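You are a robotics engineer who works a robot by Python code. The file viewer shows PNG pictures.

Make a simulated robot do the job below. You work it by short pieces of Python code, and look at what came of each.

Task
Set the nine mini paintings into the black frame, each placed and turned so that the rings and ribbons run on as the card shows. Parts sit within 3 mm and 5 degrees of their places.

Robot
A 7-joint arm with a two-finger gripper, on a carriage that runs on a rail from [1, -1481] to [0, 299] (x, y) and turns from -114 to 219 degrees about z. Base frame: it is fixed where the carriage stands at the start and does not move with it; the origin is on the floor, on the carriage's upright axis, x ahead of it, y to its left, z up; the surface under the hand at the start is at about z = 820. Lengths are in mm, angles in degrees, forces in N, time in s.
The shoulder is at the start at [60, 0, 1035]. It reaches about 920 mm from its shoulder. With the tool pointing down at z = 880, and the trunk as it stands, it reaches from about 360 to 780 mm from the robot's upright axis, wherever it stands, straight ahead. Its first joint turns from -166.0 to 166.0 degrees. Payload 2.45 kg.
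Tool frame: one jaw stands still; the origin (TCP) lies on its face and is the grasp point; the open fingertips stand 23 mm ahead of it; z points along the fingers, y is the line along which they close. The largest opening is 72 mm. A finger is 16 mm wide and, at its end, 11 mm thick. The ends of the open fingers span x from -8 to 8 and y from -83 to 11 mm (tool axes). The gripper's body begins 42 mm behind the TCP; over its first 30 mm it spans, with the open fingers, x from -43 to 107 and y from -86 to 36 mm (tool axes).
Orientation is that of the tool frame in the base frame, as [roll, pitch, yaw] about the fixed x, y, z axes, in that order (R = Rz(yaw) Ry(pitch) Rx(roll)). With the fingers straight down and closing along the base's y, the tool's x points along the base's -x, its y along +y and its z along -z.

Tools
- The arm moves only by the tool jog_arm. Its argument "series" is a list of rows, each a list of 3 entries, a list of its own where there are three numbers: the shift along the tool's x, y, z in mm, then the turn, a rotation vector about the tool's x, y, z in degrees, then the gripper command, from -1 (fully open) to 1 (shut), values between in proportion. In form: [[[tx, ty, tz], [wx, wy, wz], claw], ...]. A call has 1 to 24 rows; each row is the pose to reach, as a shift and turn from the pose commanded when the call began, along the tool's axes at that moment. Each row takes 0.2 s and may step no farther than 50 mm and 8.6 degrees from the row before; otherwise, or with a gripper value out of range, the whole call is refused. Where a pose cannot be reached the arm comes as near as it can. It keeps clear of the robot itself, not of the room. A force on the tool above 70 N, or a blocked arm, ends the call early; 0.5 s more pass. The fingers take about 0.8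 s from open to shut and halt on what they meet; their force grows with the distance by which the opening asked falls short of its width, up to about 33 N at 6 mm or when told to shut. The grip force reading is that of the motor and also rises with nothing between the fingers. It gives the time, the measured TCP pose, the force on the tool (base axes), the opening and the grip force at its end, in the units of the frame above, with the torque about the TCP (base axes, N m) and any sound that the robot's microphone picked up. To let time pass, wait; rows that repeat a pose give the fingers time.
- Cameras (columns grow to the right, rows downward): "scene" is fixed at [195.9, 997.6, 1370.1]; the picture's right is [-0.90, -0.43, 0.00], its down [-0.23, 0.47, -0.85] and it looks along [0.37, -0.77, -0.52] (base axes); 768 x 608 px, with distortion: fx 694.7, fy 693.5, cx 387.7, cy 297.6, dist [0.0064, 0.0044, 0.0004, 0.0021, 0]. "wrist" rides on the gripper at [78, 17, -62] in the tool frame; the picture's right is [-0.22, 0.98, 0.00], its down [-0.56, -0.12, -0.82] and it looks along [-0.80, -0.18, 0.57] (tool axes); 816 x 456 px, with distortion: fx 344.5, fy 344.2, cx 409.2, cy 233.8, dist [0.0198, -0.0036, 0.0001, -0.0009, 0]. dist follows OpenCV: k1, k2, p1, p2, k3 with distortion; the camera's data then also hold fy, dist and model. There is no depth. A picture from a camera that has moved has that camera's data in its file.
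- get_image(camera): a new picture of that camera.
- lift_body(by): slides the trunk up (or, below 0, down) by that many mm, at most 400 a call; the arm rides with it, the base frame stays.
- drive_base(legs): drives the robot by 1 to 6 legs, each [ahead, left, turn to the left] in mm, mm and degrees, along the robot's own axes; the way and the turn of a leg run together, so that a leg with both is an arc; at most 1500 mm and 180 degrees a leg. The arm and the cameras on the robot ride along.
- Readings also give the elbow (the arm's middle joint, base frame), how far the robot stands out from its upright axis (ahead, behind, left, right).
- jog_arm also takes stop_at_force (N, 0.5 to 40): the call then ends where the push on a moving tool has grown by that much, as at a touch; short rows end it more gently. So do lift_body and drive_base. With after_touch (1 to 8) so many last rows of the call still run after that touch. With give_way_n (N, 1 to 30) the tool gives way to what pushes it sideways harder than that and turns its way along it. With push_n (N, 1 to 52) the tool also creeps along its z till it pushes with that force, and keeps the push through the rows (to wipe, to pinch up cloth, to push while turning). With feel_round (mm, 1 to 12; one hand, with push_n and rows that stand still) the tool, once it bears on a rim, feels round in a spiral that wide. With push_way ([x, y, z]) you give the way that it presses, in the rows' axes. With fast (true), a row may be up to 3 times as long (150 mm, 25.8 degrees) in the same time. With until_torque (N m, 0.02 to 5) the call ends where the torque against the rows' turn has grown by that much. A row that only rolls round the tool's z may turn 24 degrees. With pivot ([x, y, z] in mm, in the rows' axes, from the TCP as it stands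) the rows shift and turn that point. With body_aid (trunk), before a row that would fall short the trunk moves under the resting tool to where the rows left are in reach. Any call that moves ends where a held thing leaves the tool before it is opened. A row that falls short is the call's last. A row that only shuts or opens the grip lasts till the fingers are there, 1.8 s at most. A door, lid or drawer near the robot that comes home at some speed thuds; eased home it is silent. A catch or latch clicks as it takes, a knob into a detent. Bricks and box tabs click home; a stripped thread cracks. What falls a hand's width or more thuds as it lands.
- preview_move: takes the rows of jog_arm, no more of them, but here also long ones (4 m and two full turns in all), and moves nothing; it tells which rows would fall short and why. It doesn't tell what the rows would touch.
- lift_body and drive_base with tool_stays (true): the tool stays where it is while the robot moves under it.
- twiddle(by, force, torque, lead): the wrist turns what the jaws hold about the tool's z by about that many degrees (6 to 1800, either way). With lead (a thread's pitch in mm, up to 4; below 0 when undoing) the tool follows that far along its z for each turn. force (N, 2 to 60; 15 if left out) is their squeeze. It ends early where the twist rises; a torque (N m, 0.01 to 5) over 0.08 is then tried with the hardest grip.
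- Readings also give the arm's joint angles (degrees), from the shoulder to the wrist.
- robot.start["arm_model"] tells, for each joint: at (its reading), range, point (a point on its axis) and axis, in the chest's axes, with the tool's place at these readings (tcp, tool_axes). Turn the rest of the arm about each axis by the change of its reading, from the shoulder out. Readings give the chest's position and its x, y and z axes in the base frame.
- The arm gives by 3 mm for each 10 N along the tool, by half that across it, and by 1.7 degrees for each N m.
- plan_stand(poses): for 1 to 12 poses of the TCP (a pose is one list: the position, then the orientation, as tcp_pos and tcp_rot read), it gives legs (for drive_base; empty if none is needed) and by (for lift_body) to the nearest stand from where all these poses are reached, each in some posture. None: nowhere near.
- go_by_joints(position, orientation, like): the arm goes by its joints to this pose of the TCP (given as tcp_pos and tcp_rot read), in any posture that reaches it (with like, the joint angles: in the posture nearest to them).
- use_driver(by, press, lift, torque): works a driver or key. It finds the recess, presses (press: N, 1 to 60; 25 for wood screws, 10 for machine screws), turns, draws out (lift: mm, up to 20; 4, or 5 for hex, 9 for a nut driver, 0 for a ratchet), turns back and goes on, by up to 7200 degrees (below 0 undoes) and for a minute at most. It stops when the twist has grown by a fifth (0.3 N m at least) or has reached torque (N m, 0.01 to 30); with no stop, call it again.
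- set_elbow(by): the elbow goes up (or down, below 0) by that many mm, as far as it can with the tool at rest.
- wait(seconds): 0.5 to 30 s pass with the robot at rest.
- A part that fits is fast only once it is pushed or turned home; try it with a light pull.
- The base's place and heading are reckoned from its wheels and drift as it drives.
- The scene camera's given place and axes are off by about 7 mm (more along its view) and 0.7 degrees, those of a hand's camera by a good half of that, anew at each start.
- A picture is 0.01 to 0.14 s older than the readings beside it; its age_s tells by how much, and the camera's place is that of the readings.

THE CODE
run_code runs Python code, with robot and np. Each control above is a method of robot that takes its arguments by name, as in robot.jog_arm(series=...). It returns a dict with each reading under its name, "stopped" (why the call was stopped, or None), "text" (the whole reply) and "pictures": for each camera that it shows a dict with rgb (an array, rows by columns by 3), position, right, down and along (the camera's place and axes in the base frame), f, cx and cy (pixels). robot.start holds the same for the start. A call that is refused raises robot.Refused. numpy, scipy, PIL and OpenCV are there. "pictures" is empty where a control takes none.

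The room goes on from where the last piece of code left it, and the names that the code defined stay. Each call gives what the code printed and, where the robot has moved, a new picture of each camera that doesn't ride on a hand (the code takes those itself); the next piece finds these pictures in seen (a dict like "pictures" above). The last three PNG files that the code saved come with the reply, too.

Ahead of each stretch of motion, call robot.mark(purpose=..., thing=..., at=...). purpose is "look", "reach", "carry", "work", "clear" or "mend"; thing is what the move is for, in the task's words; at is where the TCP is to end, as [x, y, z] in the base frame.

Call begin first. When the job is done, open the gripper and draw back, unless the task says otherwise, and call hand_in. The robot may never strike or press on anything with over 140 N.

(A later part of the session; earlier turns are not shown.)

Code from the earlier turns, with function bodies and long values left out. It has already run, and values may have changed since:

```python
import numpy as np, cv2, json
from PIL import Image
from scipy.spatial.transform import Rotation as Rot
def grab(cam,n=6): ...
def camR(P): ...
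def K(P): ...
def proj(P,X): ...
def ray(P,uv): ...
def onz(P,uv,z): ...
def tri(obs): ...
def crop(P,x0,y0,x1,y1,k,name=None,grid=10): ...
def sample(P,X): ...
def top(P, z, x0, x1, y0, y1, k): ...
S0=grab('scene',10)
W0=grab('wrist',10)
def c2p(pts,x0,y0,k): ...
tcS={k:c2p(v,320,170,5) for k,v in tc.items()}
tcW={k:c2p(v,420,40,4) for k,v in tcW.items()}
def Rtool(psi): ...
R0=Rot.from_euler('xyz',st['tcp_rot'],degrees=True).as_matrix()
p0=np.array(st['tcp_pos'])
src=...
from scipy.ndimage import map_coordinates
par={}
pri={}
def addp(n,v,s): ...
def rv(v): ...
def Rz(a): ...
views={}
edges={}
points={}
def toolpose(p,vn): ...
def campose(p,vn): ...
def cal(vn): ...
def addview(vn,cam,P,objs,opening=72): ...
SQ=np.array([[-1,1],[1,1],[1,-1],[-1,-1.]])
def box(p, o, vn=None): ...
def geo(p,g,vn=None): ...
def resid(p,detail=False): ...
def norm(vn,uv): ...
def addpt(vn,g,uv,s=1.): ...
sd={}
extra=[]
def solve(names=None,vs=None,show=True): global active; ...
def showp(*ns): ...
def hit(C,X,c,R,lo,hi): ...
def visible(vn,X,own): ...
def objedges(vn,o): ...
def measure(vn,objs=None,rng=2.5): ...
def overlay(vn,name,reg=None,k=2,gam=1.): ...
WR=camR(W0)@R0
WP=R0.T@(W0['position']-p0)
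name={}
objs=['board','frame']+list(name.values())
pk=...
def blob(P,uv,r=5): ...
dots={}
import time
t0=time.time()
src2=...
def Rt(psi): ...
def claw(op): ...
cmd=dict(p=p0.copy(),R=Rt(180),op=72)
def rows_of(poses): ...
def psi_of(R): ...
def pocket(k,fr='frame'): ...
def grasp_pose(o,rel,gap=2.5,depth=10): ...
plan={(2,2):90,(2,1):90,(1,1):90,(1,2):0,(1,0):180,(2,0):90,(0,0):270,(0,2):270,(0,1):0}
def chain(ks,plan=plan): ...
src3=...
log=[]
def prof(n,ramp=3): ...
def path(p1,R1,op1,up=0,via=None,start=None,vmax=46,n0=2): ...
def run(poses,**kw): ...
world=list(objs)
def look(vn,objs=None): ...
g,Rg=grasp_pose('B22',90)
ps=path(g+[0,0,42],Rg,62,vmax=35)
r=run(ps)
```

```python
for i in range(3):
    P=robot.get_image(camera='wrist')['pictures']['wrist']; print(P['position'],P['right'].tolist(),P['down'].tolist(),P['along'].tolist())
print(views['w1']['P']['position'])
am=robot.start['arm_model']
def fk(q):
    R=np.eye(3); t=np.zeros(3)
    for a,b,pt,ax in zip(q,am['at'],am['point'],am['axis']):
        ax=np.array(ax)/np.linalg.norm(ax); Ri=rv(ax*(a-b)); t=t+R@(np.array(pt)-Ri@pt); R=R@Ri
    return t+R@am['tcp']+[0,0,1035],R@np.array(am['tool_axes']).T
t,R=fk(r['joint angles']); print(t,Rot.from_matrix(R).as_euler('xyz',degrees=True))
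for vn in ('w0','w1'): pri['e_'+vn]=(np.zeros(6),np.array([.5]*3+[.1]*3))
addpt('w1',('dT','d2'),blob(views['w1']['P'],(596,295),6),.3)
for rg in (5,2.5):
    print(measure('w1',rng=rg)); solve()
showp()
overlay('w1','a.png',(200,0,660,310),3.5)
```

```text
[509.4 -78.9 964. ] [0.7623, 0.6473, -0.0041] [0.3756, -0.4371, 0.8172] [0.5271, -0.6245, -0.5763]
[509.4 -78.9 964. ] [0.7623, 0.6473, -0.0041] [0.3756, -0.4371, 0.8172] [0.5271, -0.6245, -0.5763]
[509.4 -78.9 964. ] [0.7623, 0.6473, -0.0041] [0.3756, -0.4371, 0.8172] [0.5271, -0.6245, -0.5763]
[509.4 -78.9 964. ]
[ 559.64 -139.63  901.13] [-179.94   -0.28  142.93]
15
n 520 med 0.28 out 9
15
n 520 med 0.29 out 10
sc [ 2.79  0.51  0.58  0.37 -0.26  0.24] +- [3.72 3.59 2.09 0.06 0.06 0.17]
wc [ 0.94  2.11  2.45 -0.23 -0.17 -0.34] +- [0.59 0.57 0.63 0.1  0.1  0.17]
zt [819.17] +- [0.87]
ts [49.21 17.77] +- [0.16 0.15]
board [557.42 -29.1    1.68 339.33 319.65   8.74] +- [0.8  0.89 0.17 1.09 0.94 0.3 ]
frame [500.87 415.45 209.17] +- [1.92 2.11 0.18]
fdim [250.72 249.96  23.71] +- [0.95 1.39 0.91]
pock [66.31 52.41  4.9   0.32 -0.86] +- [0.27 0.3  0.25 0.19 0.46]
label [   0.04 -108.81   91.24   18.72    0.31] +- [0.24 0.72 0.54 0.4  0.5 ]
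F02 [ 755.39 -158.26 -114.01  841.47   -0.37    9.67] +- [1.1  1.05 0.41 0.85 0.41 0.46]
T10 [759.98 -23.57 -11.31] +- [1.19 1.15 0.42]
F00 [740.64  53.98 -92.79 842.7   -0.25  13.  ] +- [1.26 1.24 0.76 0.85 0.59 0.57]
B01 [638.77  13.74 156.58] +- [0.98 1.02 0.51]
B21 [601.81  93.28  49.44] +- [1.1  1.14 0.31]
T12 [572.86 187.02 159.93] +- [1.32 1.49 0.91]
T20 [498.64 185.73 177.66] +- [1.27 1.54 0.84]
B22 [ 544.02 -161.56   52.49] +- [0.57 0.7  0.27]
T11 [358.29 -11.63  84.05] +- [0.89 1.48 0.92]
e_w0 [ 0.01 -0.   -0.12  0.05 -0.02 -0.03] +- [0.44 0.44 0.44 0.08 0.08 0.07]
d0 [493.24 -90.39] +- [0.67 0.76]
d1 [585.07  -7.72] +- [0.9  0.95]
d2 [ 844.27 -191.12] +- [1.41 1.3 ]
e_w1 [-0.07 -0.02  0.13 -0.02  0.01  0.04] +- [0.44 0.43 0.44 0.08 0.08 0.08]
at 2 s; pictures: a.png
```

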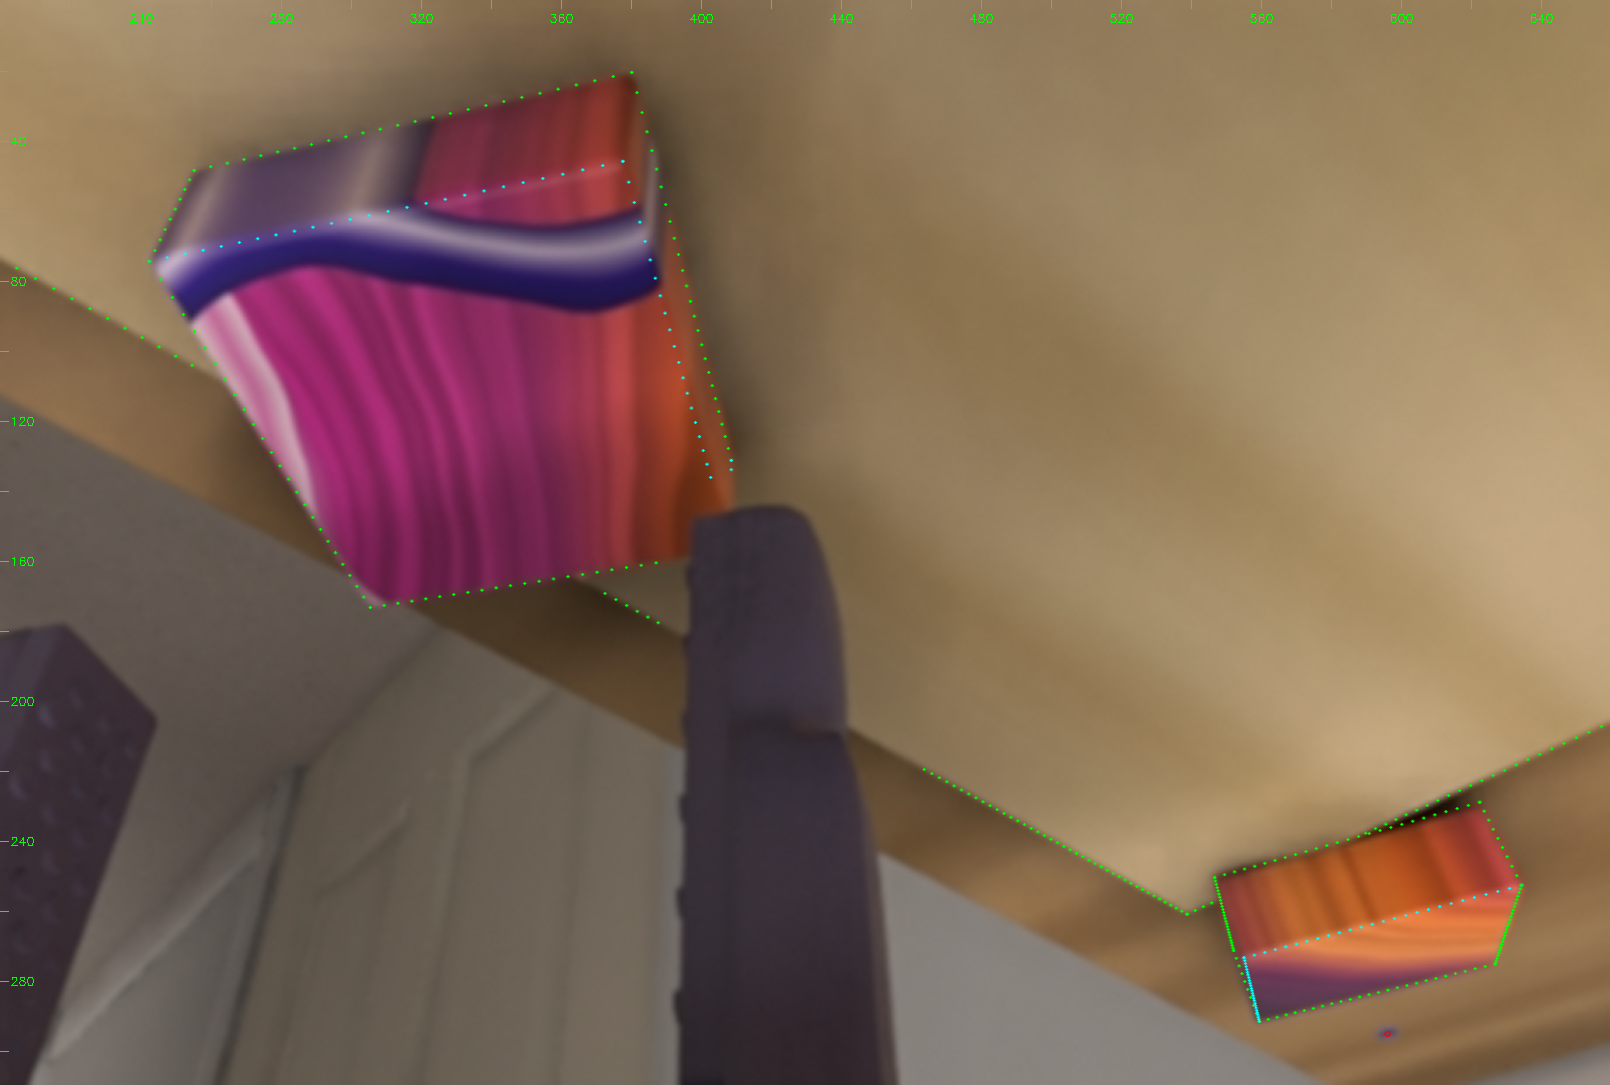

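```python
src4=r'''
views['w0']['r']=robot.start
def rebase():
    global WP,WR
    V=[v for v in views.values() if v['cam']=='wrist']
    for v in V:
        r=v['r']; t,R=fk(r['joint angles']); t=t+[0,0,-518-r['trunk travel left (down, up)'][0]]
        v['pa']=.6*np.array(r['tcp_pos'])+.4*t; v['fk']=t
        v['Ra']=Rot.from_matrix([R,Rot.from_euler('xyz',r['tcp_rot'],degrees=True).as_matrix()]).mean().as_matrix()
    WP=np.mean([v['Ra'].T@(v['P']['position']-v['pa']) for v in V],0)
    WR=Rot.from_matrix([v['Rc']@v['Ra'] for v in V]).mean().as_matrix()
    for v in V:
        v['R']=Rot.from_matrix([v['Ra'],v['Ra'],v['Rc'].T@WR]).mean().as_matrix()
        v['pp']=v['P']['position']-v['R']@WP
        v['p']=.8*v['pa']+.2*v['pp']
def descend(g,Rg,op,fr=(.2,.55,.85,1)):
    pa,Ra=cmd['p'],cmd['R']; w=Rot.from_matrix(Rg@Ra.T).as_rotvec(degrees=True); out=[]
    for f in fr:
        h=min(1,f/.55); out.append((np.r_[pa[:2]+(g-pa)[:2]*h,pa[2]+(g-pa)[2]*f],rv(w*h)@Ra,op))
    return out
'''
exec(src4); rebase(); solve(); showp('wc','zt','B22','frame','e_w0','e_w1')
g,Rg=grasp_pose('B22',90,gap=2.5); print(g)
r=run(descend(g,Rg,62)+[(g,Rg,62),(g,Rg,42)])
world.remove('B22')
addp('H22',[0,-25,-90,13,0,0],[3,3,3,3,1,1])
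look('w2',world+['H22']); rebase(); overlay('w2','a.png')
```

```text
n 520 med 0.28 out 10
wc [ 0.9   1.45  2.28 -0.24 -0.17 -0.31] +- [0.59 0.59 0.64 0.1  0.1  0.17]
zt [819.96] +- [0.87]
B22 [ 543.41 -162.1    52.47] +- [0.57 0.71 0.27]
frame [500.71 413.4  209.14] +- [1.92 2.12 0.18]
e_w0 [-0.12 -0.13 -0.1   0.05 -0.   -0.02] +- [0.44 0.44 0.44 0.08 0.08 0.07]
e_w1 [ 0.07  0.14  0.1  -0.03  0.    0.02] +- [0.44 0.43 0.44 0.08 0.08 0.08]
[ 559.88 -140.66  859.4 ]
t 4.4 stopped None pos [561.0, -142.0, 859.2] err [ 1.12 -1.34 -0.2 ] roterr [0.18 0.24 0.03] F [0.4, 0.0, 0.1] op 48.8 32.8 q [-3.1, 48.6, -27.6, 102.4, 23.0, 44.1, -18.5] [-518.0, 72.0] {'mean force': [-0.16, -0.01, 0.14], "joints allow a turn about the tool's z of": [270.0, -220.0]}
pic-tcp [-1.78  1.6  -0.2 ] [0.01 0.09 0.03] cam in tool [ 79.39  17.61 -62.39]
at 4 s; pictures: scene, a.png
```

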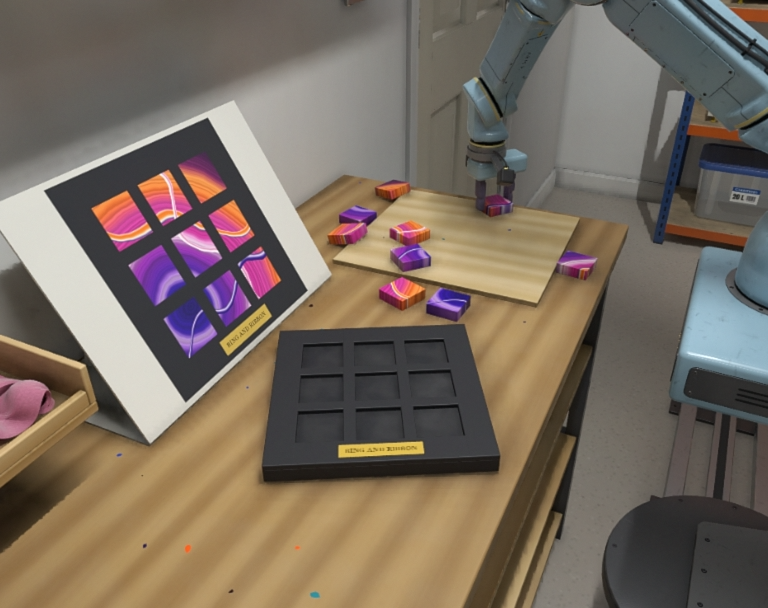

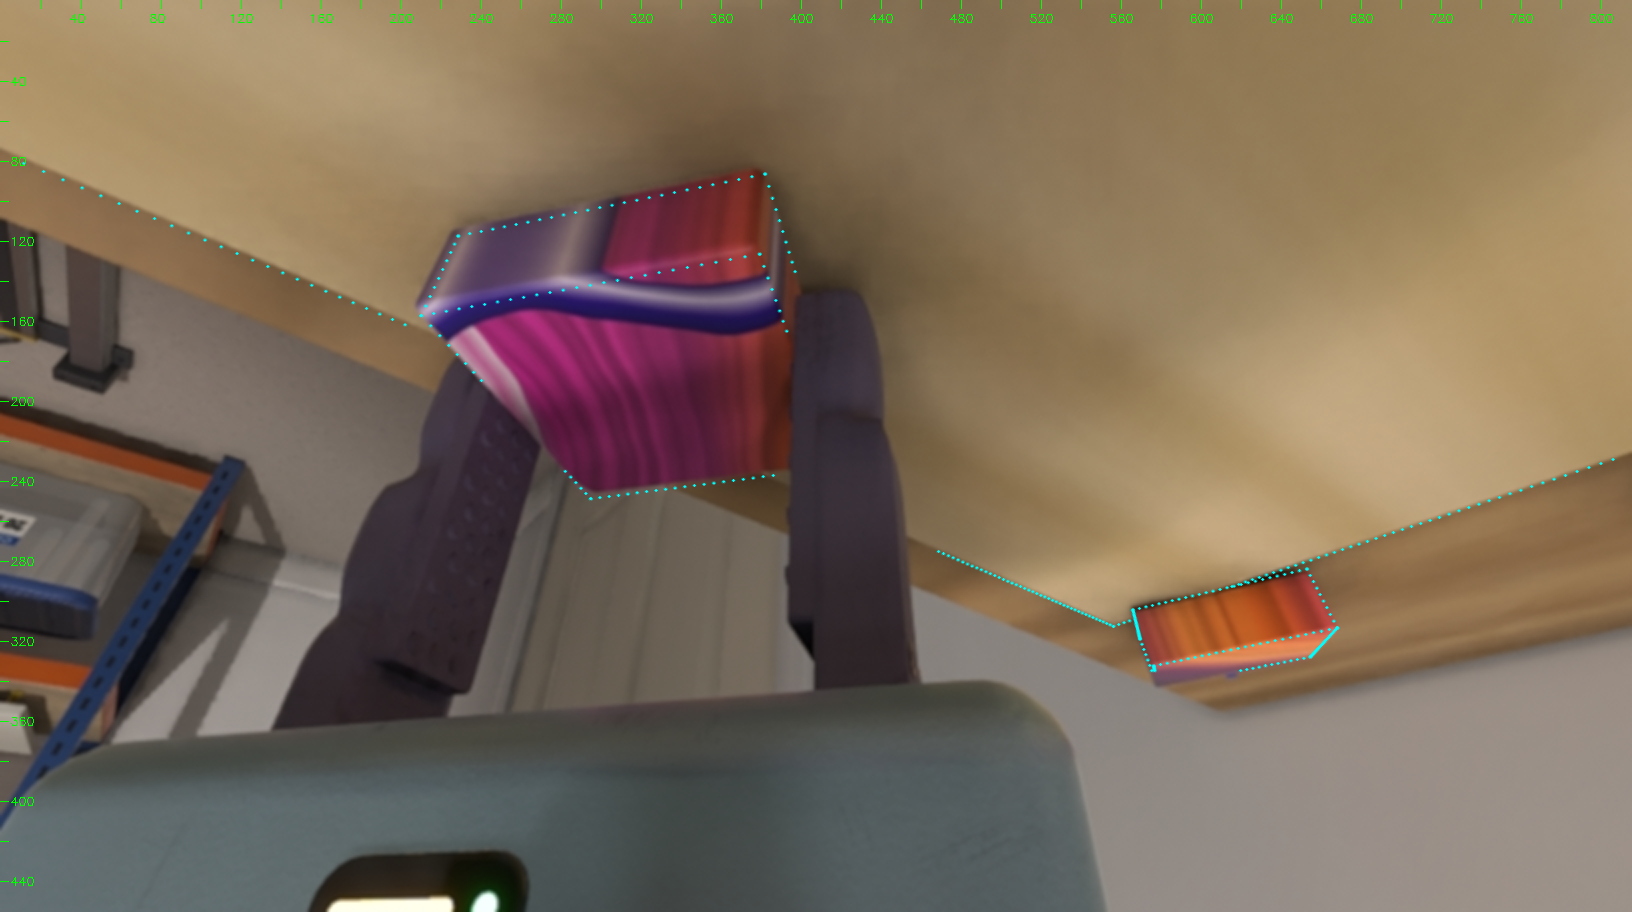

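```python
views['w0']['cmd']=dict(p=np.array([420.6,-196.8,1072.1]),R=Rt(180))
def posetab():
    for vn,v in views.items():
        if v['cam']!='wrist': continue
        c=v['cmd']['p']; Rc=v['cmd']['R']; t,R=toolpose(par,vn); dr=lambda R: Rot.from_matrix(R@Rc.T).as_rotvec(degrees=True)
        print(vn,'tcp',v['r']['tcp_pos']-c,'fk',v['fk']-c,'pic',v['pp']-c,'fit',t-c,'| rot tcp',dr(Rot.from_euler('xyz',v['r']['tcp_rot'],degrees=True).as_matrix()),'fk',dr(fk(v['r']['joint angles'])[1]),'pic',dr(v['Rc'].T@WR),'fit',dr(R))
for rg in (5,2.5):
    print(measure('w2',rng=rg)); solve()
showp('wc','zt','ts','H22'); posetab(); print(WP)
# card: bottom corners on the table, top corner by its edge direction
Sc=cal('s0'); Wc=cal('w0')
cb=onz(Sc,np.array([[663,550],[300,888]])/2-.25,820); print(cb)
d=ray(Sc,np.array([468,201])/2-.25)[0]; ct=Sc['position']+d*(cb[0,1]-Sc['position'][1])/d[1]; print(ct)
crop(seen['scene'],430,0,768,240,4,'a.png')
```

```text
13
n 546 med 0.3 out 11
13
n 546 med 0.3 out 11
wc [ 0.31  1.58  2.16 -0.2  -0.18 -0.33] +- [0.56 0.57 0.59 0.09 0.08 0.17]
zt [819.78] +- [0.73]
ts [49.14 17.64] +- [0.14 0.12]
H22 [  0.23 -25.74 -89.86  13.37  -0.83   0.05] +- [0.51 0.54 0.33 0.61 0.4  0.33]
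w0 tcp [-0.2  0.4  0.2] fk [-0.04 -0.04 -0.07] pic [ 0.6  -0.6   0.41] fit [-0.11 -0.06  0.07] | rot tcp [-0.1 -0.   0. ] fk [-0.03  0.04  0.05] pic [0.   0.01 0.08] fit [0.04 0.02 0.01]
w1 tcp [ 0.05 -0.21 -0.03] fk [-0.    0.06 -0.4 ] pic [ 0.99  0.24 -0.41] fit [ 0.28  0.16 -0.26] | rot tcp [0.16 0.38 0.5 ] fk [0.12 0.26 0.33] pic [0.05 0.31 0.37] fit [0.12 0.31 0.39]
w2 tcp [ 1.12 -1.34 -0.2 ] fk [ 0.76 -0.32 -0.2 ] pic [-0.07 -0.17 -0.28] fit [ 0.77 -0.8  -0.18] | rot tcp [0.18 0.24 0.03] fk [0.09 0.25 0.1 ] pic [0.18 0.3  0.07] fit [0.13 0.27 0.08]
[ 77.71  17.41 -62.48]
[[704.19 169.06 820.  ]
 [698.2  591.28 820.  ]]
[ 855.73  169.06 1081.32]
at 4 s; pictures: a.png
```

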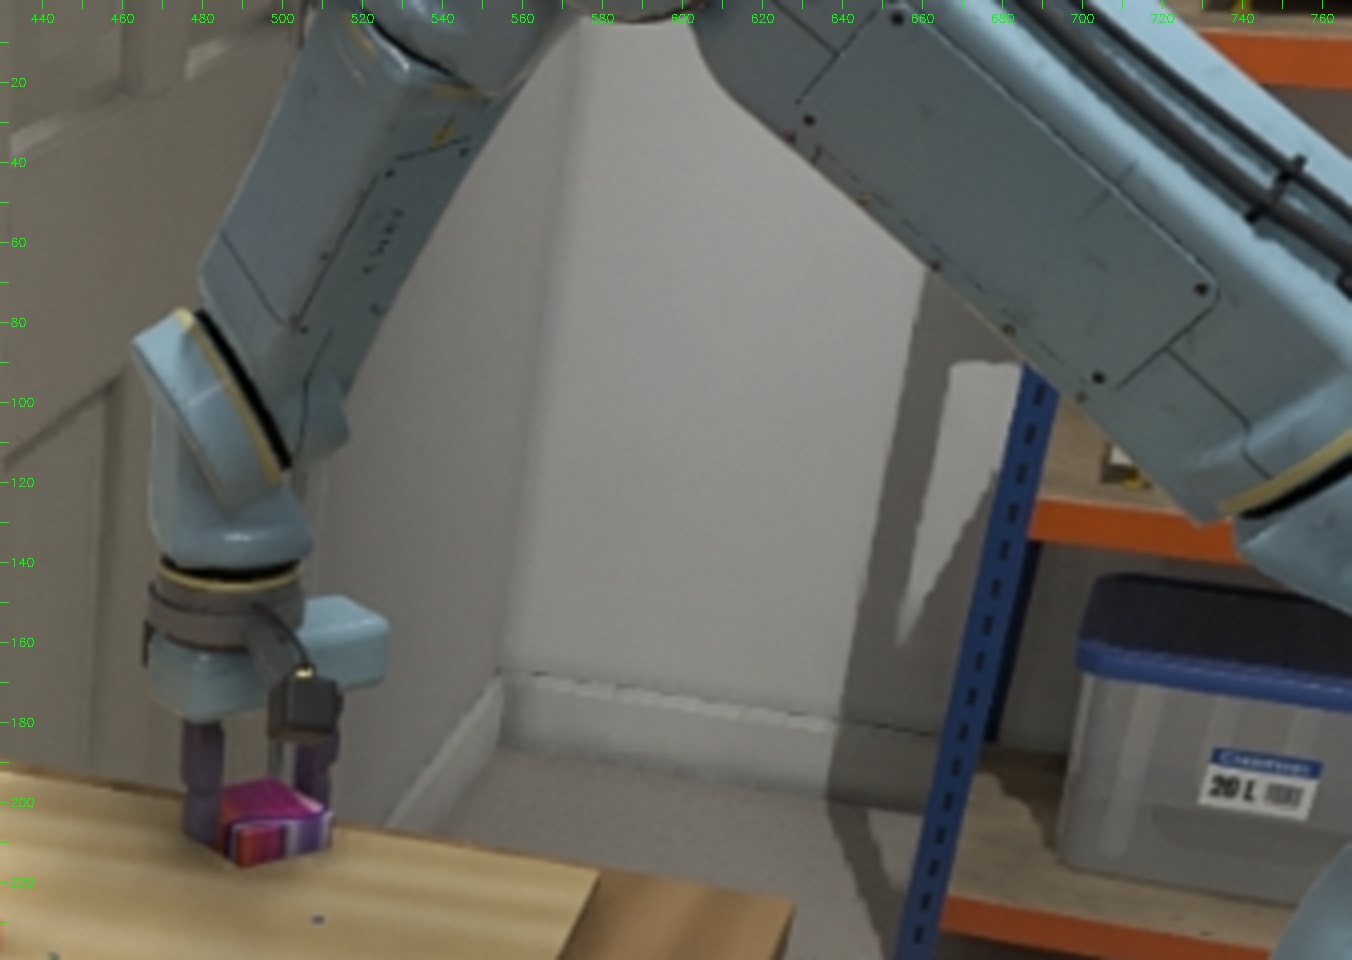

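```python
src5=r'''
def rebase():
    global WP,WR
    V=[v for v in views.values() if v['cam']=='wrist']
    for v in V:
        r=v['r']; t,R=fk(r['joint angles']); t=t+[0,0,-518-r['trunk travel left (down, up)'][0]]
        v['pa']=.25*np.array(r['tcp_pos'])+.45*t+.3*v['cmd']['p']; v['fk']=t
        v['Ra']=Rot.from_matrix([R,Rot.from_euler('xyz',r['tcp_rot'],degrees=True).as_matrix()]).mean().as_matrix()
    WP=np.mean([v['Ra'].T@(v['P']['position']-v['pa']) for v in V],0)
    WR=Rot.from_matrix([v['Rc']@v['Ra'] for v in V]).mean().as_matrix()
    for vn,v in views.items():
        if v['cam']!='wrist': continue
        v['R']=Rot.from_matrix([v['Ra'],v['Ra'],v['Rc'].T@WR]).mean().as_matrix()
        v['pp']=v['P']['position']-v['R']@WP
        v['p']=.8*v['pa']+.2*v['pp']; pri['e_'+vn]=(np.zeros(6),np.array([.35]*3+[.07]*3))
def place_pose(k,H=None,fr='frame'):
    b=par[H or 'H%d%d'%k]; Rh=rv([b[4],b[5],0])@np.diag([1,-1,-1.])@Rz(b[2])
    R=Rz(par[fr][2])@Rh.T
    return pocket(k,fr)+[0,0,par['ts'][1]]-R@np.array([b[0],b[1],b[3]]),R
'''
exec(src5); rebase()
pri['H22']=(np.array([0,-24.6,-90,13,0,0.]),np.array([3,.5,1,3,.3,1])); solve()
q,Rq=place_pose((2,2)); print(q,psi_of(Rq))
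ps=path(q+[0,0,36],Rt(psi_of(Rq)),42,up=55); print(len(ps))
robot.mark(purpose='carry',thing='mini painting for the bottom right place',at=q.round(1).tolist())
r=run(ps)
look('w3',world+['H22']); rebase(); overlay('w3','a.png',gam=.6)
```

```text
n 546 med 0.29 out 11
[387.72 428.65 869.31] 299.3600847415244
23
t 9.5 stopped None pos [387.9, 429.7, 904.1] err [ 0.18  1.05 -1.21] roterr [ 0.22  0.01 -0.06] F [-0.1, -0.3, 0.8] op 48.8 32.0 q [-46.9, 42.6, 8.3, 97.6, -20.7, 46.9, -72.0] [-518.0, 72.0] {"joints allow a turn about the tool's z of": [360.0, -120.0]}
pic-tcp [ 0.42 -0.19  1.02] [-0.04  0.15  0.03] cam in tool [ 77.94  16.92 -63.5 ]
at 9 s; pictures: scene, a.png
```

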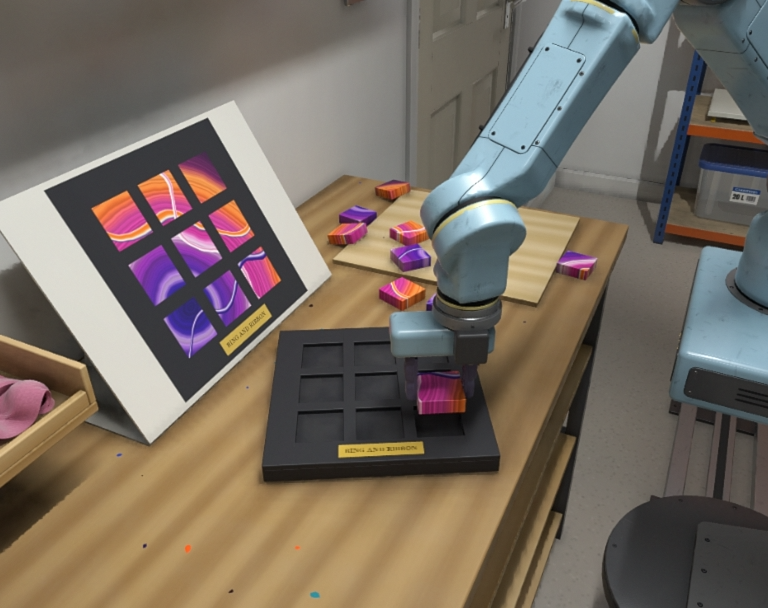

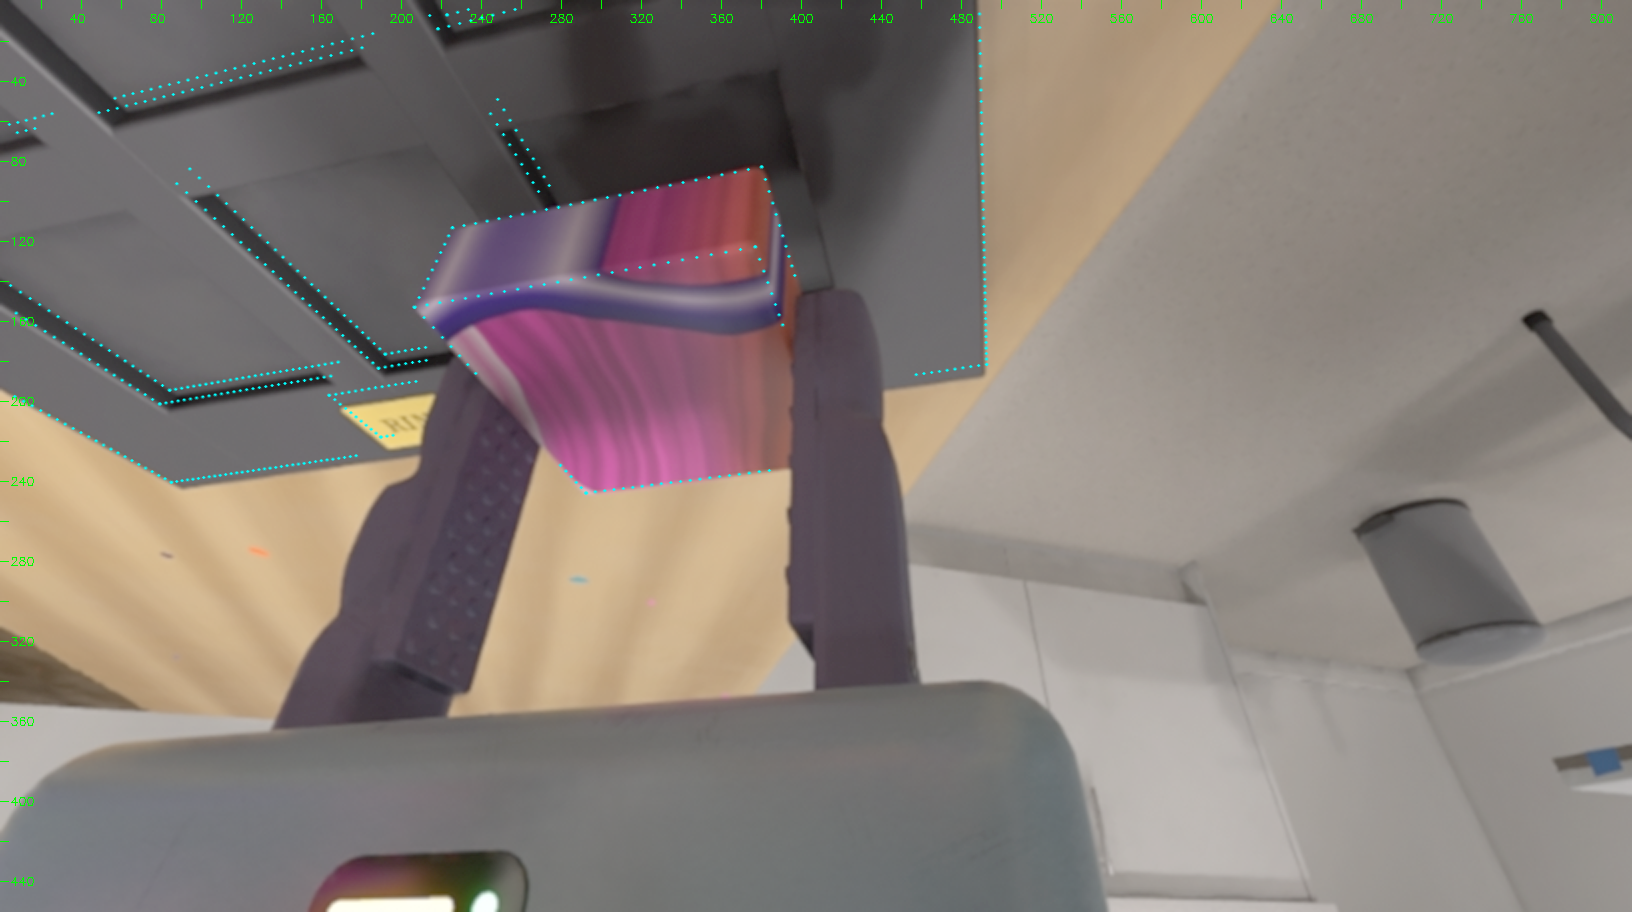

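```python
def toolpose(p,vn):
    vn=views[vn].get('tv',vn); v=views[vn]; e=p['e_'+vn]
    return v['p']+e[:3], rv(e[3:])@v['R']
for g_,uv in [(('c','frame',2),(985,376)),(('c','frame',3),(180,488)),(('l','frame',0),(340,409)),(('l','frame',3),(387,449)),(('p','frame',2,0,3),(168,410)),(('p','frame',2,1,3),(385,375)),(('p','frame',1,1,3),(113,127)),(('p','frame',1,1,2),(369,66)),(('p','frame',2,2,1),(778,69)),(('p','frame',2,2,0),(497,130)),(('p','frame',2,1,0),(190,199))]:
    addpt('w3',g_,np.array(uv)/2-.25,1.2)
for n,a,b in [('d4',(629,1190),(578,579)),('d5',(375,1097),(257,551)),('d6',(289,1091),(166,555))]:
    a=blob(S0,np.array(a)/2-.25,7); b=blob(views['w3']['P'],np.array(b)/2-.25,7)
    addp(n,onz(S0,a,820)[0,:2],50); addpt('s0',('dT',n),a,.3); addpt('w3',('dT',n),b,.3); dots[n]='dT'
addview('s3','scene',grab('scene'),['H22']); views['s3']['tv']='w3'
solve()
for rg in (3,2):
    print(measure('w3',rng=rg),measure('s3',rng=rg)); solve()
showp(); posetab()
overlay('w3','a.png',(0,0,520,310),3,.6); overlay('s3','b.png',(380,330,510,450),8,.7)
def outl(th=2.5):
    ks,R_=resid(par,True)
    for k,x in zip(ks,R_):
        if abs(x).max()>th: print(k,x)
outl()
```

```text
n 580 med 0.31 out 9
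27 6
n 646 med 0.36 out 15
27 5
n 644 med 0.35 out 12
sc [ 2.13  0.23  0.97  0.37 -0.25  0.25] +- [1.19 1.44 1.61 0.05 0.06 0.06]
wc [ 1.07  2.47  1.93 -0.1  -0.19 -0.34] +- [0.32 0.32 0.45 0.05 0.06 0.08]
zt [819.6] +- [0.61]
ts [49.21 17.7 ] +- [0.1  0.11]
board [556.83 -29.24   1.69 339.21 319.21   8.88] +- [0.42 0.39 0.08 0.67 0.47 0.26]
frame [499.32 417.06 209.19] +- [0.46 0.53 0.07]
fdim [250.07 249.69  25.18] +- [0.63 0.71 0.2 ]
pock [66.05 51.97  5.36  0.28 -0.25] +- [0.17 0.18 0.06 0.12 0.26]
label [  -0.   -109.28   90.76   18.45    1.18] +- [0.19 0.34 0.4  0.34 0.15]
F02 [ 754.84 -158.13 -113.55  842.09    0.04   10.17] +- [0.76 0.55 0.31 0.6  0.35 0.31]
T10 [759.5  -23.51 -11.29] +- [0.73 0.51 0.38]
F00 [740.05  53.95 -92.78 843.12  -0.35  13.02] +- [0.7  0.55 0.74 0.63 0.58 0.57]
B01 [638.15  13.72 156.6 ] +- [0.5  0.44 0.49]
B21 [601.18  93.18  49.47] +- [0.47 0.44 0.27]
T12 [572.35 186.78 159.94] +- [0.52 0.57 0.89]
T20 [498.11 185.49 177.68] +- [0.44 0.65 0.83]
B22 [ 543.55 -161.49   52.52] +- [0.38 0.42 0.22]
T11 [357.81 -11.95  84.05] +- [0.46 0.91 0.9 ]
e_w0 [-0.09  0.02  0.09  0.11 -0.   -0.01] +- [0.31 0.31 0.3  0.05 0.05 0.05]
d0 [492.73 -90.29] +- [0.41 0.43]
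d1 [584.47  -7.73] +- [0.5  0.47]
d2 [ 843.7  -191.03] +- [1.04 0.7 ]
e_w1 [ 0.09  0.19 -0.16  0.02 -0.01  0.  ] +- [0.29 0.25 0.23 0.06 0.05 0.05]
H22 [  0.86 -24.53 -89.98  12.65  -0.25   0.37] +- [0.36 0.31 0.18 0.48 0.2  0.21]
e_w2 [-0.03 -0.15 -0.05 -0.02  0.02 -0.  ] +- [0.32 0.26 0.24 0.06 0.05 0.06]
e_w3 [ 0.   -0.08  0.12  0.05 -0.08  0.02] +- [0.34 0.34 0.27 0.06 0.05 0.06]
d4 [430.7  677.58] +- [0.65 0.94]
d5 [566.18 687.31] +- [0.76 0.99]
d6 [605.57 702.9 ] +- [0.83 1.03]
w0 tcp [-0.2  0.4  0.2] fk [-0.04 -0.04 -0.07] pic [ 0.33 -0.41  0.27] fit [-0.08  0.01  0.16] | rot tcp [-0.1 -0.   0. ] fk [-0.03  0.04  0.05] pic [-0.02  0.03  0.06] fit [0.06 0.02 0.02]
w1 tcp [ 0.05 -0.21 -0.03] fk [-0.    0.06 -0.4 ] pic [ 0.88  0.55 -0.55] fit [ 0.28  0.28 -0.41] | rot tcp [0.16 0.38 0.5 ] fk [0.12 0.26 0.33] pic [0.04 0.34 0.35] fit [0.13 0.31 0.4 ]
w2 tcp [ 1.12 -1.34 -0.2 ] fk [ 0.76 -0.32 -0.2 ] pic [-0.18  0.15 -0.41] fit [ 0.43 -0.5  -0.25] | rot tcp [0.18 0.24 0.03] fk [0.09 0.25 0.1 ] pic [0.16 0.33 0.05] fit [0.13 0.29 0.06]
w3 tcp [ 0.18  1.05 -1.21] fk [ 0.56 -0.07 -0.97] pic [ 0.62  0.72 -0.35] fit [ 0.37  0.25 -0.54] | rot tcp [ 0.22  0.01 -0.06] fk [ 0.16  0.06 -0.1 ] pic [ 0.19  0.13 -0.05] fit [ 0.24 -0.01 -0.05]
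('s0', ('c', 'board', 7), ('c', 'board', 4)) [3.41 3.12]
('s0', ('c', 'F02', 0), ('c', 'F02', 1)) [ 2.69 -0.09]
('s0', ('c', 'F02', 7), ('c', 'F02', 4)) [-1.27 -2.79]
('s0', ('c', 'T10', 2), ('c', 'T10', 3)) [4.73 2.87]
('s0', ('c', 'T11', 2), ('c', 'T11', 6)) [ 2.51 -0.81]
('s0', ('c', 'T11', 2), ('c', 'T11', 3)) [ 0.44 -4.51]
('w0', ('c', 'F02', 6), ('c', 'F02', 7)) [ 0.16 -2.64]
('w0', ('c', 'F02', 3), ('c', 'F02', 7)) [-1.77 -2.53]
('w0', ('c', 'F00', 6), ('c', 'F00', 7)) [-3.81 -3.01]
('w0', ('c', 'B01', 2), ('c', 'B01', 3)) [5.94 0.59]
('w0', ('c', 'B22', 3), ('c', 'B22', 7)) [1.55 2.72]
('w2', ('c', 'F02', 0), ('c', 'F02', 1)) [7.81 1.54]
('w3', ('c', 'H22', 0), ('c', 'H22', 4)) [4.39 4.81]
('w0', ('c', 'B22', 0)) [4.88 2.64]
('s0', ('dT', 'd2')) [-0.74  4.28]
('w0', ('dT', 'd2')) [ 0.24 -2.73]
at 9 s; pictures: a.png, b.png
```

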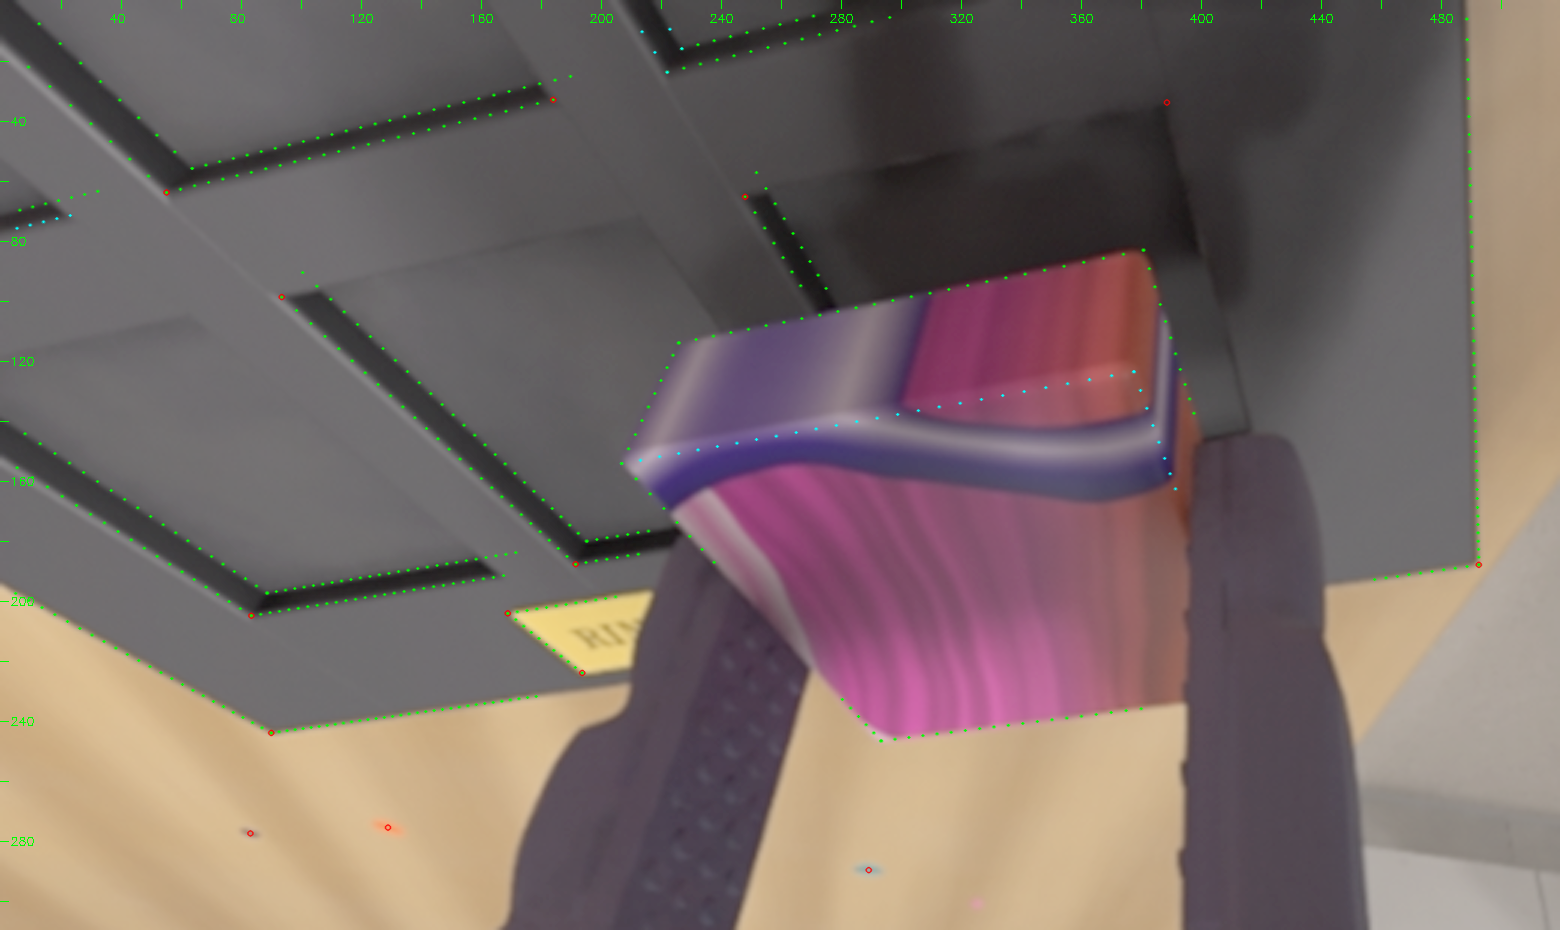

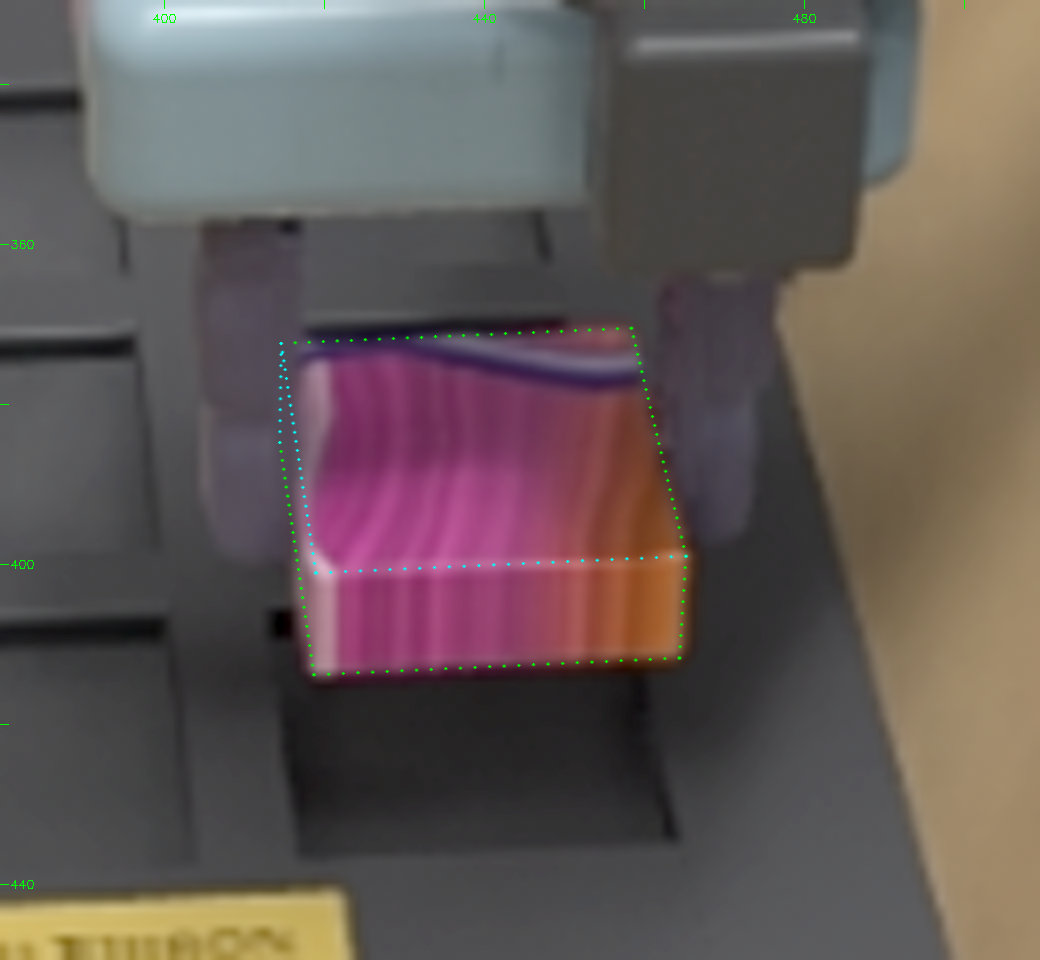

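```python
pri['pock']=(np.array([66,52,5.5,0,0.]),np.array([.1,.3,1,.1,.1])); solve()
q,Rq=place_pose((2,2)); err=toolpose(par,'w3')[0]-views['w3']['cmd']['p']; print(q,psi_of(Rq),err)
r=run(descend(q-err+[0,0,10],Rt(psi_of(Rq)),42,fr=(.3,.75,1)))
look('w4',world+['H22']); rebase(); addview('s4','scene',grab('scene'),['H22']); views['s4']['tv']='w4'
for rg in (3,2):
    print(measure('w4',rng=rg),measure('s4',rng=2)); solve()
def offs(k,vn,fr='frame'):
    c,R,hs,h=box(par,'H%d%d'%k,vn); b=c-R[:,2]*h; Rf=Rz(par[fr][2])
    print('tile bottom - pocket floor: base',b-pocket(k,fr),'frame axes',Rf.T@(b-pocket(k,fr)),'rot',Rot.from_matrix(R@Rf.T).as_rotvec(degrees=True))
    return b-pocket(k,fr),Rot.from_matrix(R@Rf.T).as_rotvec(degrees=True)
offs((2,2),'w4'); showp('wc','frame','fdim','pock','H22','e_w4')
overlay('w4','a.png',(0,0,520,310),3,.6); overlay('s4','b.png',(380,350,510,470),8,.7)
```

```text
n 644 med 0.36 out 11
[387.26 431.3  869.7 ] 299.1606193680088 [ 0.37  0.25 -0.47]
t 10.5 stopped None pos [386.3, 431.4, 879.7] err [-0.59  0.35 -0.47] roterr [ 0.14 -0.04 -0.06] F [-0.1, 0.3, -0.2] op 48.8 32.4 q [-47.4, 45.2, 8.0, 97.7, -20.5, 43.7, -70.2] [-518.0, 72.0] {"joints allow a turn about the tool's z of": [360.0, -130.0]}
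pic-tcp [1.27 0.97 0.73] [-0.08 -0.04  0.06] cam in tool [ 77.13  15.53 -63.46]
21 5
n 696 med 0.35 out 13
24 5
n 702 med 0.38 out 14
tile bottom - pocket floor: base [-0.39 -0.76  9.67] frame axes [0.71 0.48 9.67] rot [-0.2  -0.03  0.05]
wc [ 1.26  2.67  2.03 -0.11 -0.19 -0.34] +- [0.3  0.3  0.44 0.04 0.05 0.07]
frame [499.12 417.46 209.16] +- [0.35 0.41 0.07]
fdim [250.02 249.4   25.27] +- [0.35 0.43 0.19]
pock [66.02 51.9   5.38  0.14 -0.03] +- [0.08 0.13 0.04 0.08 0.09]
H22 [  0.92 -24.46 -89.96  12.55  -0.18   0.26] +- [0.33 0.3  0.14 0.46 0.17 0.16]
e_w4 [-0.03 -0.37 -0.24 -0.02 -0.02  0.02] +- [0.25 0.25 0.22 0.05 0.05 0.05]
at 11 s; pictures: scene, a.png, b.png
```

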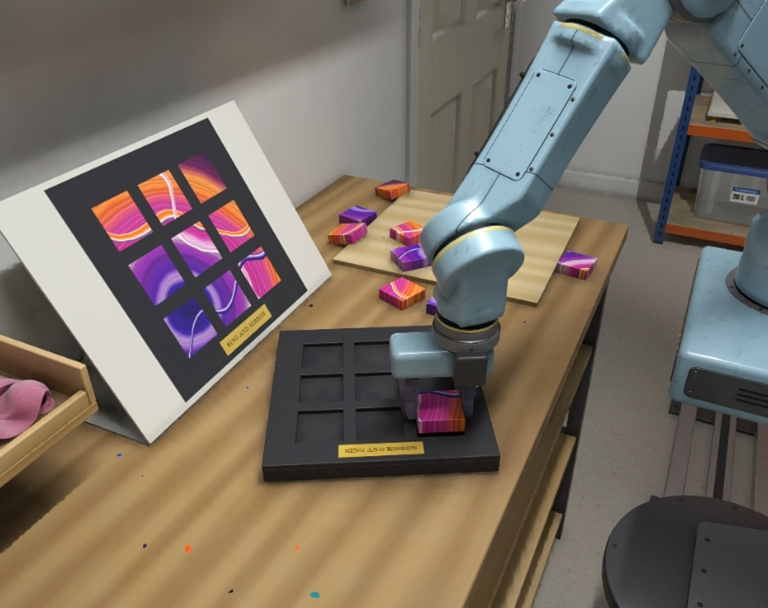

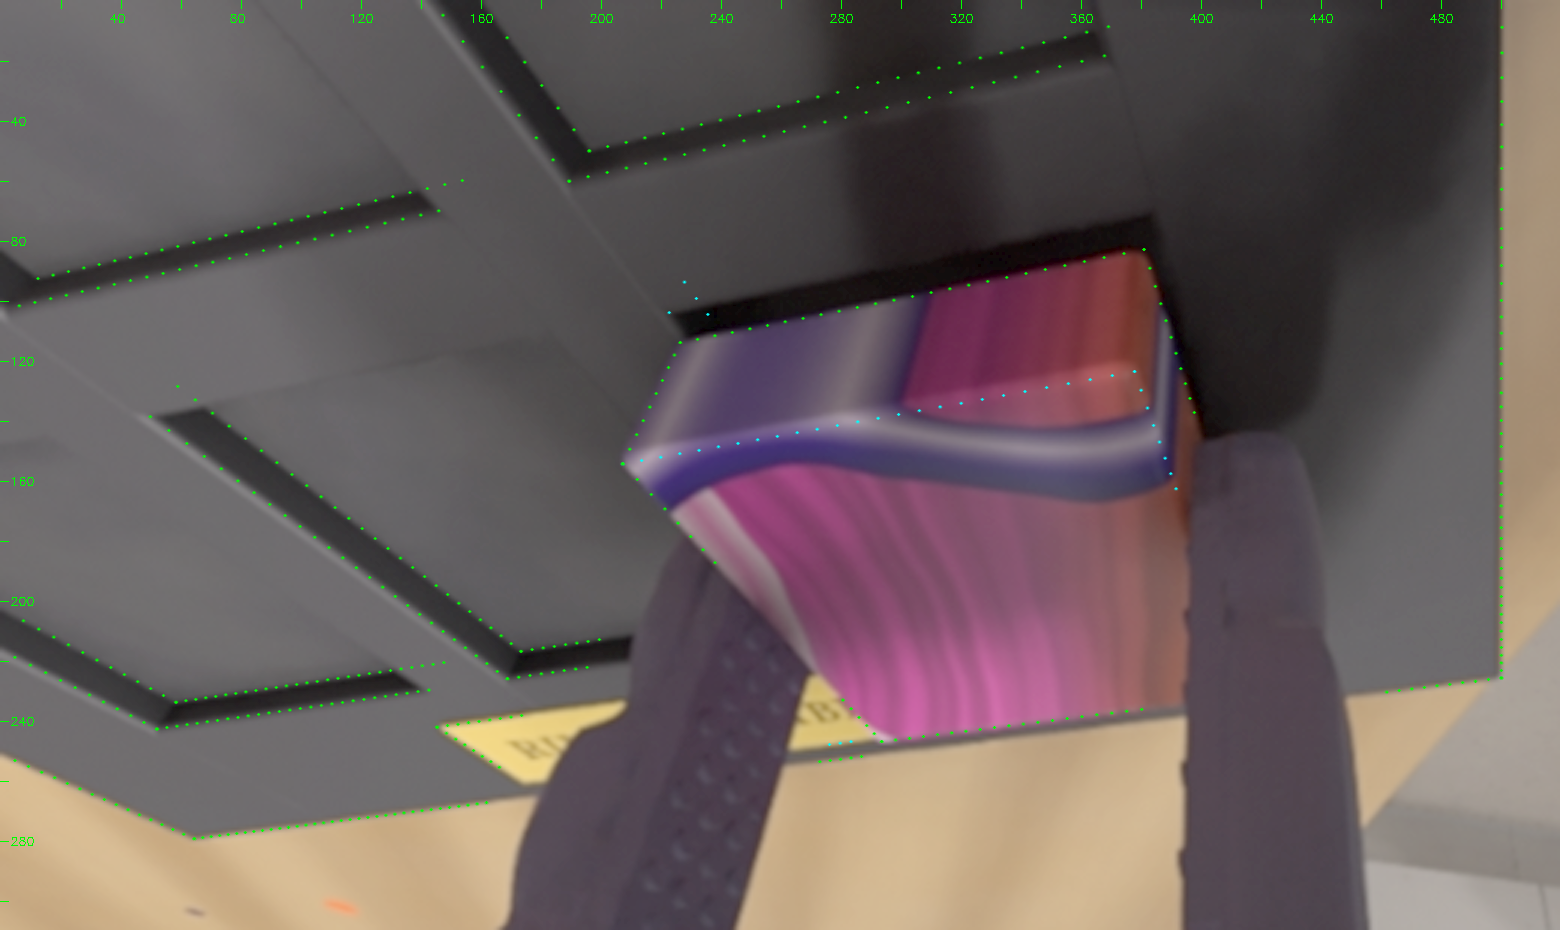

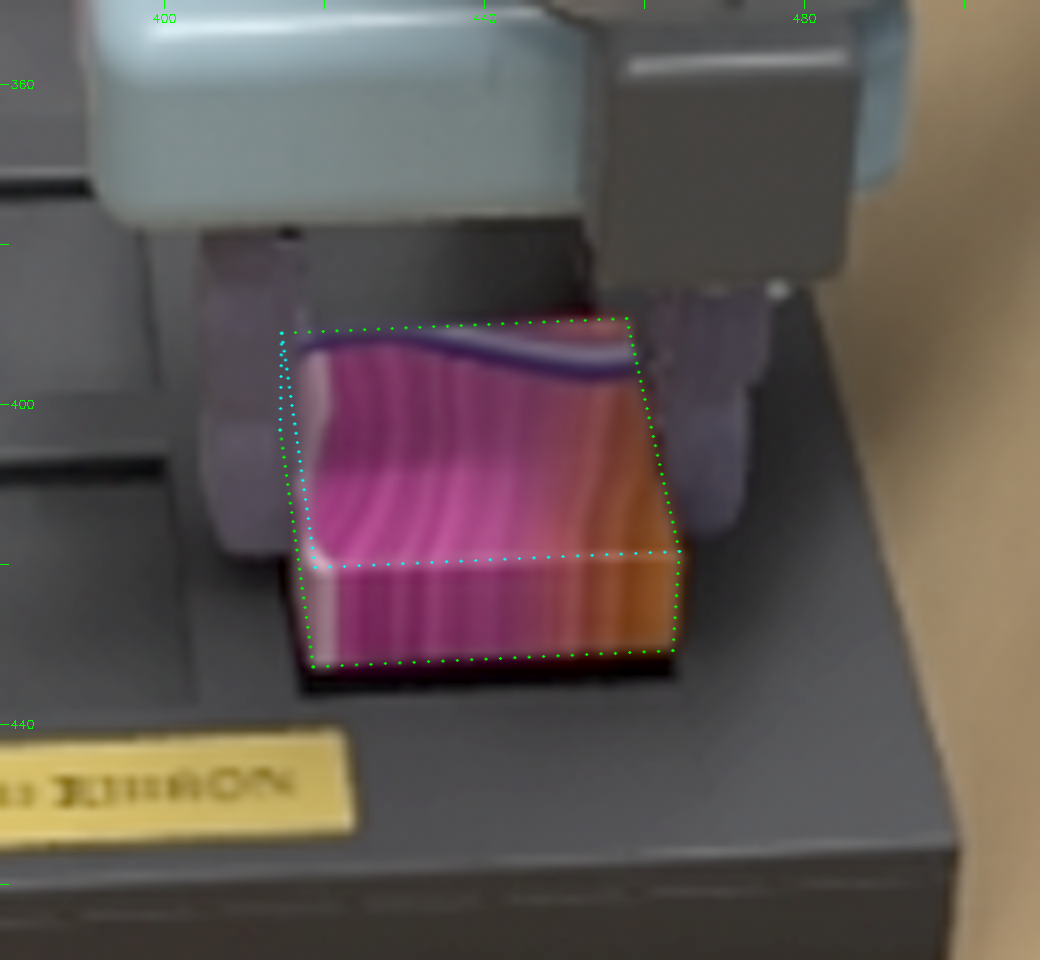

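```python
d,w=offs((2,2),'w4'); pa=cmd['p'].copy(); Ra=cmd['R']
ps=[(pa-[d[0],d[1],z],Ra,42) for z in (1.5,4,7,d[2]+.5)]
r=run(ps,stop_at_force=6)
look('w5',world+['H22']); rebase(); addview('s5','scene',grab('scene'),['H22']); views['s5']['tv']='w5'
for rg in (3,2):
    print(measure('w5',rng=rg),measure('s5',rng=2)); solve()
offs((2,2),'w5')
overlay('w5','a.png',(0,0,520,310),3,.6); overlay('s5','b.png',(380,350,510,470),8,.7)
```

```text
tile bottom - pocket floor: base [-0.39 -0.76  9.67] frame axes [0.71 0.48 9.67] rot [-0.2  -0.03  0.05]
t 11.7 stopped None pos [389.3, 430.7, 869.4] err [ 2.02 -1.12 -0.6 ] roterr [ 0.1  -0.17 -0.06] F [0.1, 0.6, 0.4] op 48.8 32.2 q [-47.6, 46.2, 7.8, 97.8, -20.5, 42.4, -69.6] [-518.0, 72.0] {"joints allow a turn about the tool's z of": [360.0, -130.0]}
pic-tcp [-1.64 -0.84  0.5 ] [-0.05  0.    0.2 ] cam in tool [ 77.24  18.51 -63.36]
20 4
n 750 med 0.39 out 14
19 4
n 748 med 0.38 out 14
tile bottom - pocket floor: base [-0.14 -0.47  0.16] frame axes [0.35 0.34 0.16] rot [-0.15 -0.1   0.03]
at 12 s; pictures: scene, a.png, b.png
```

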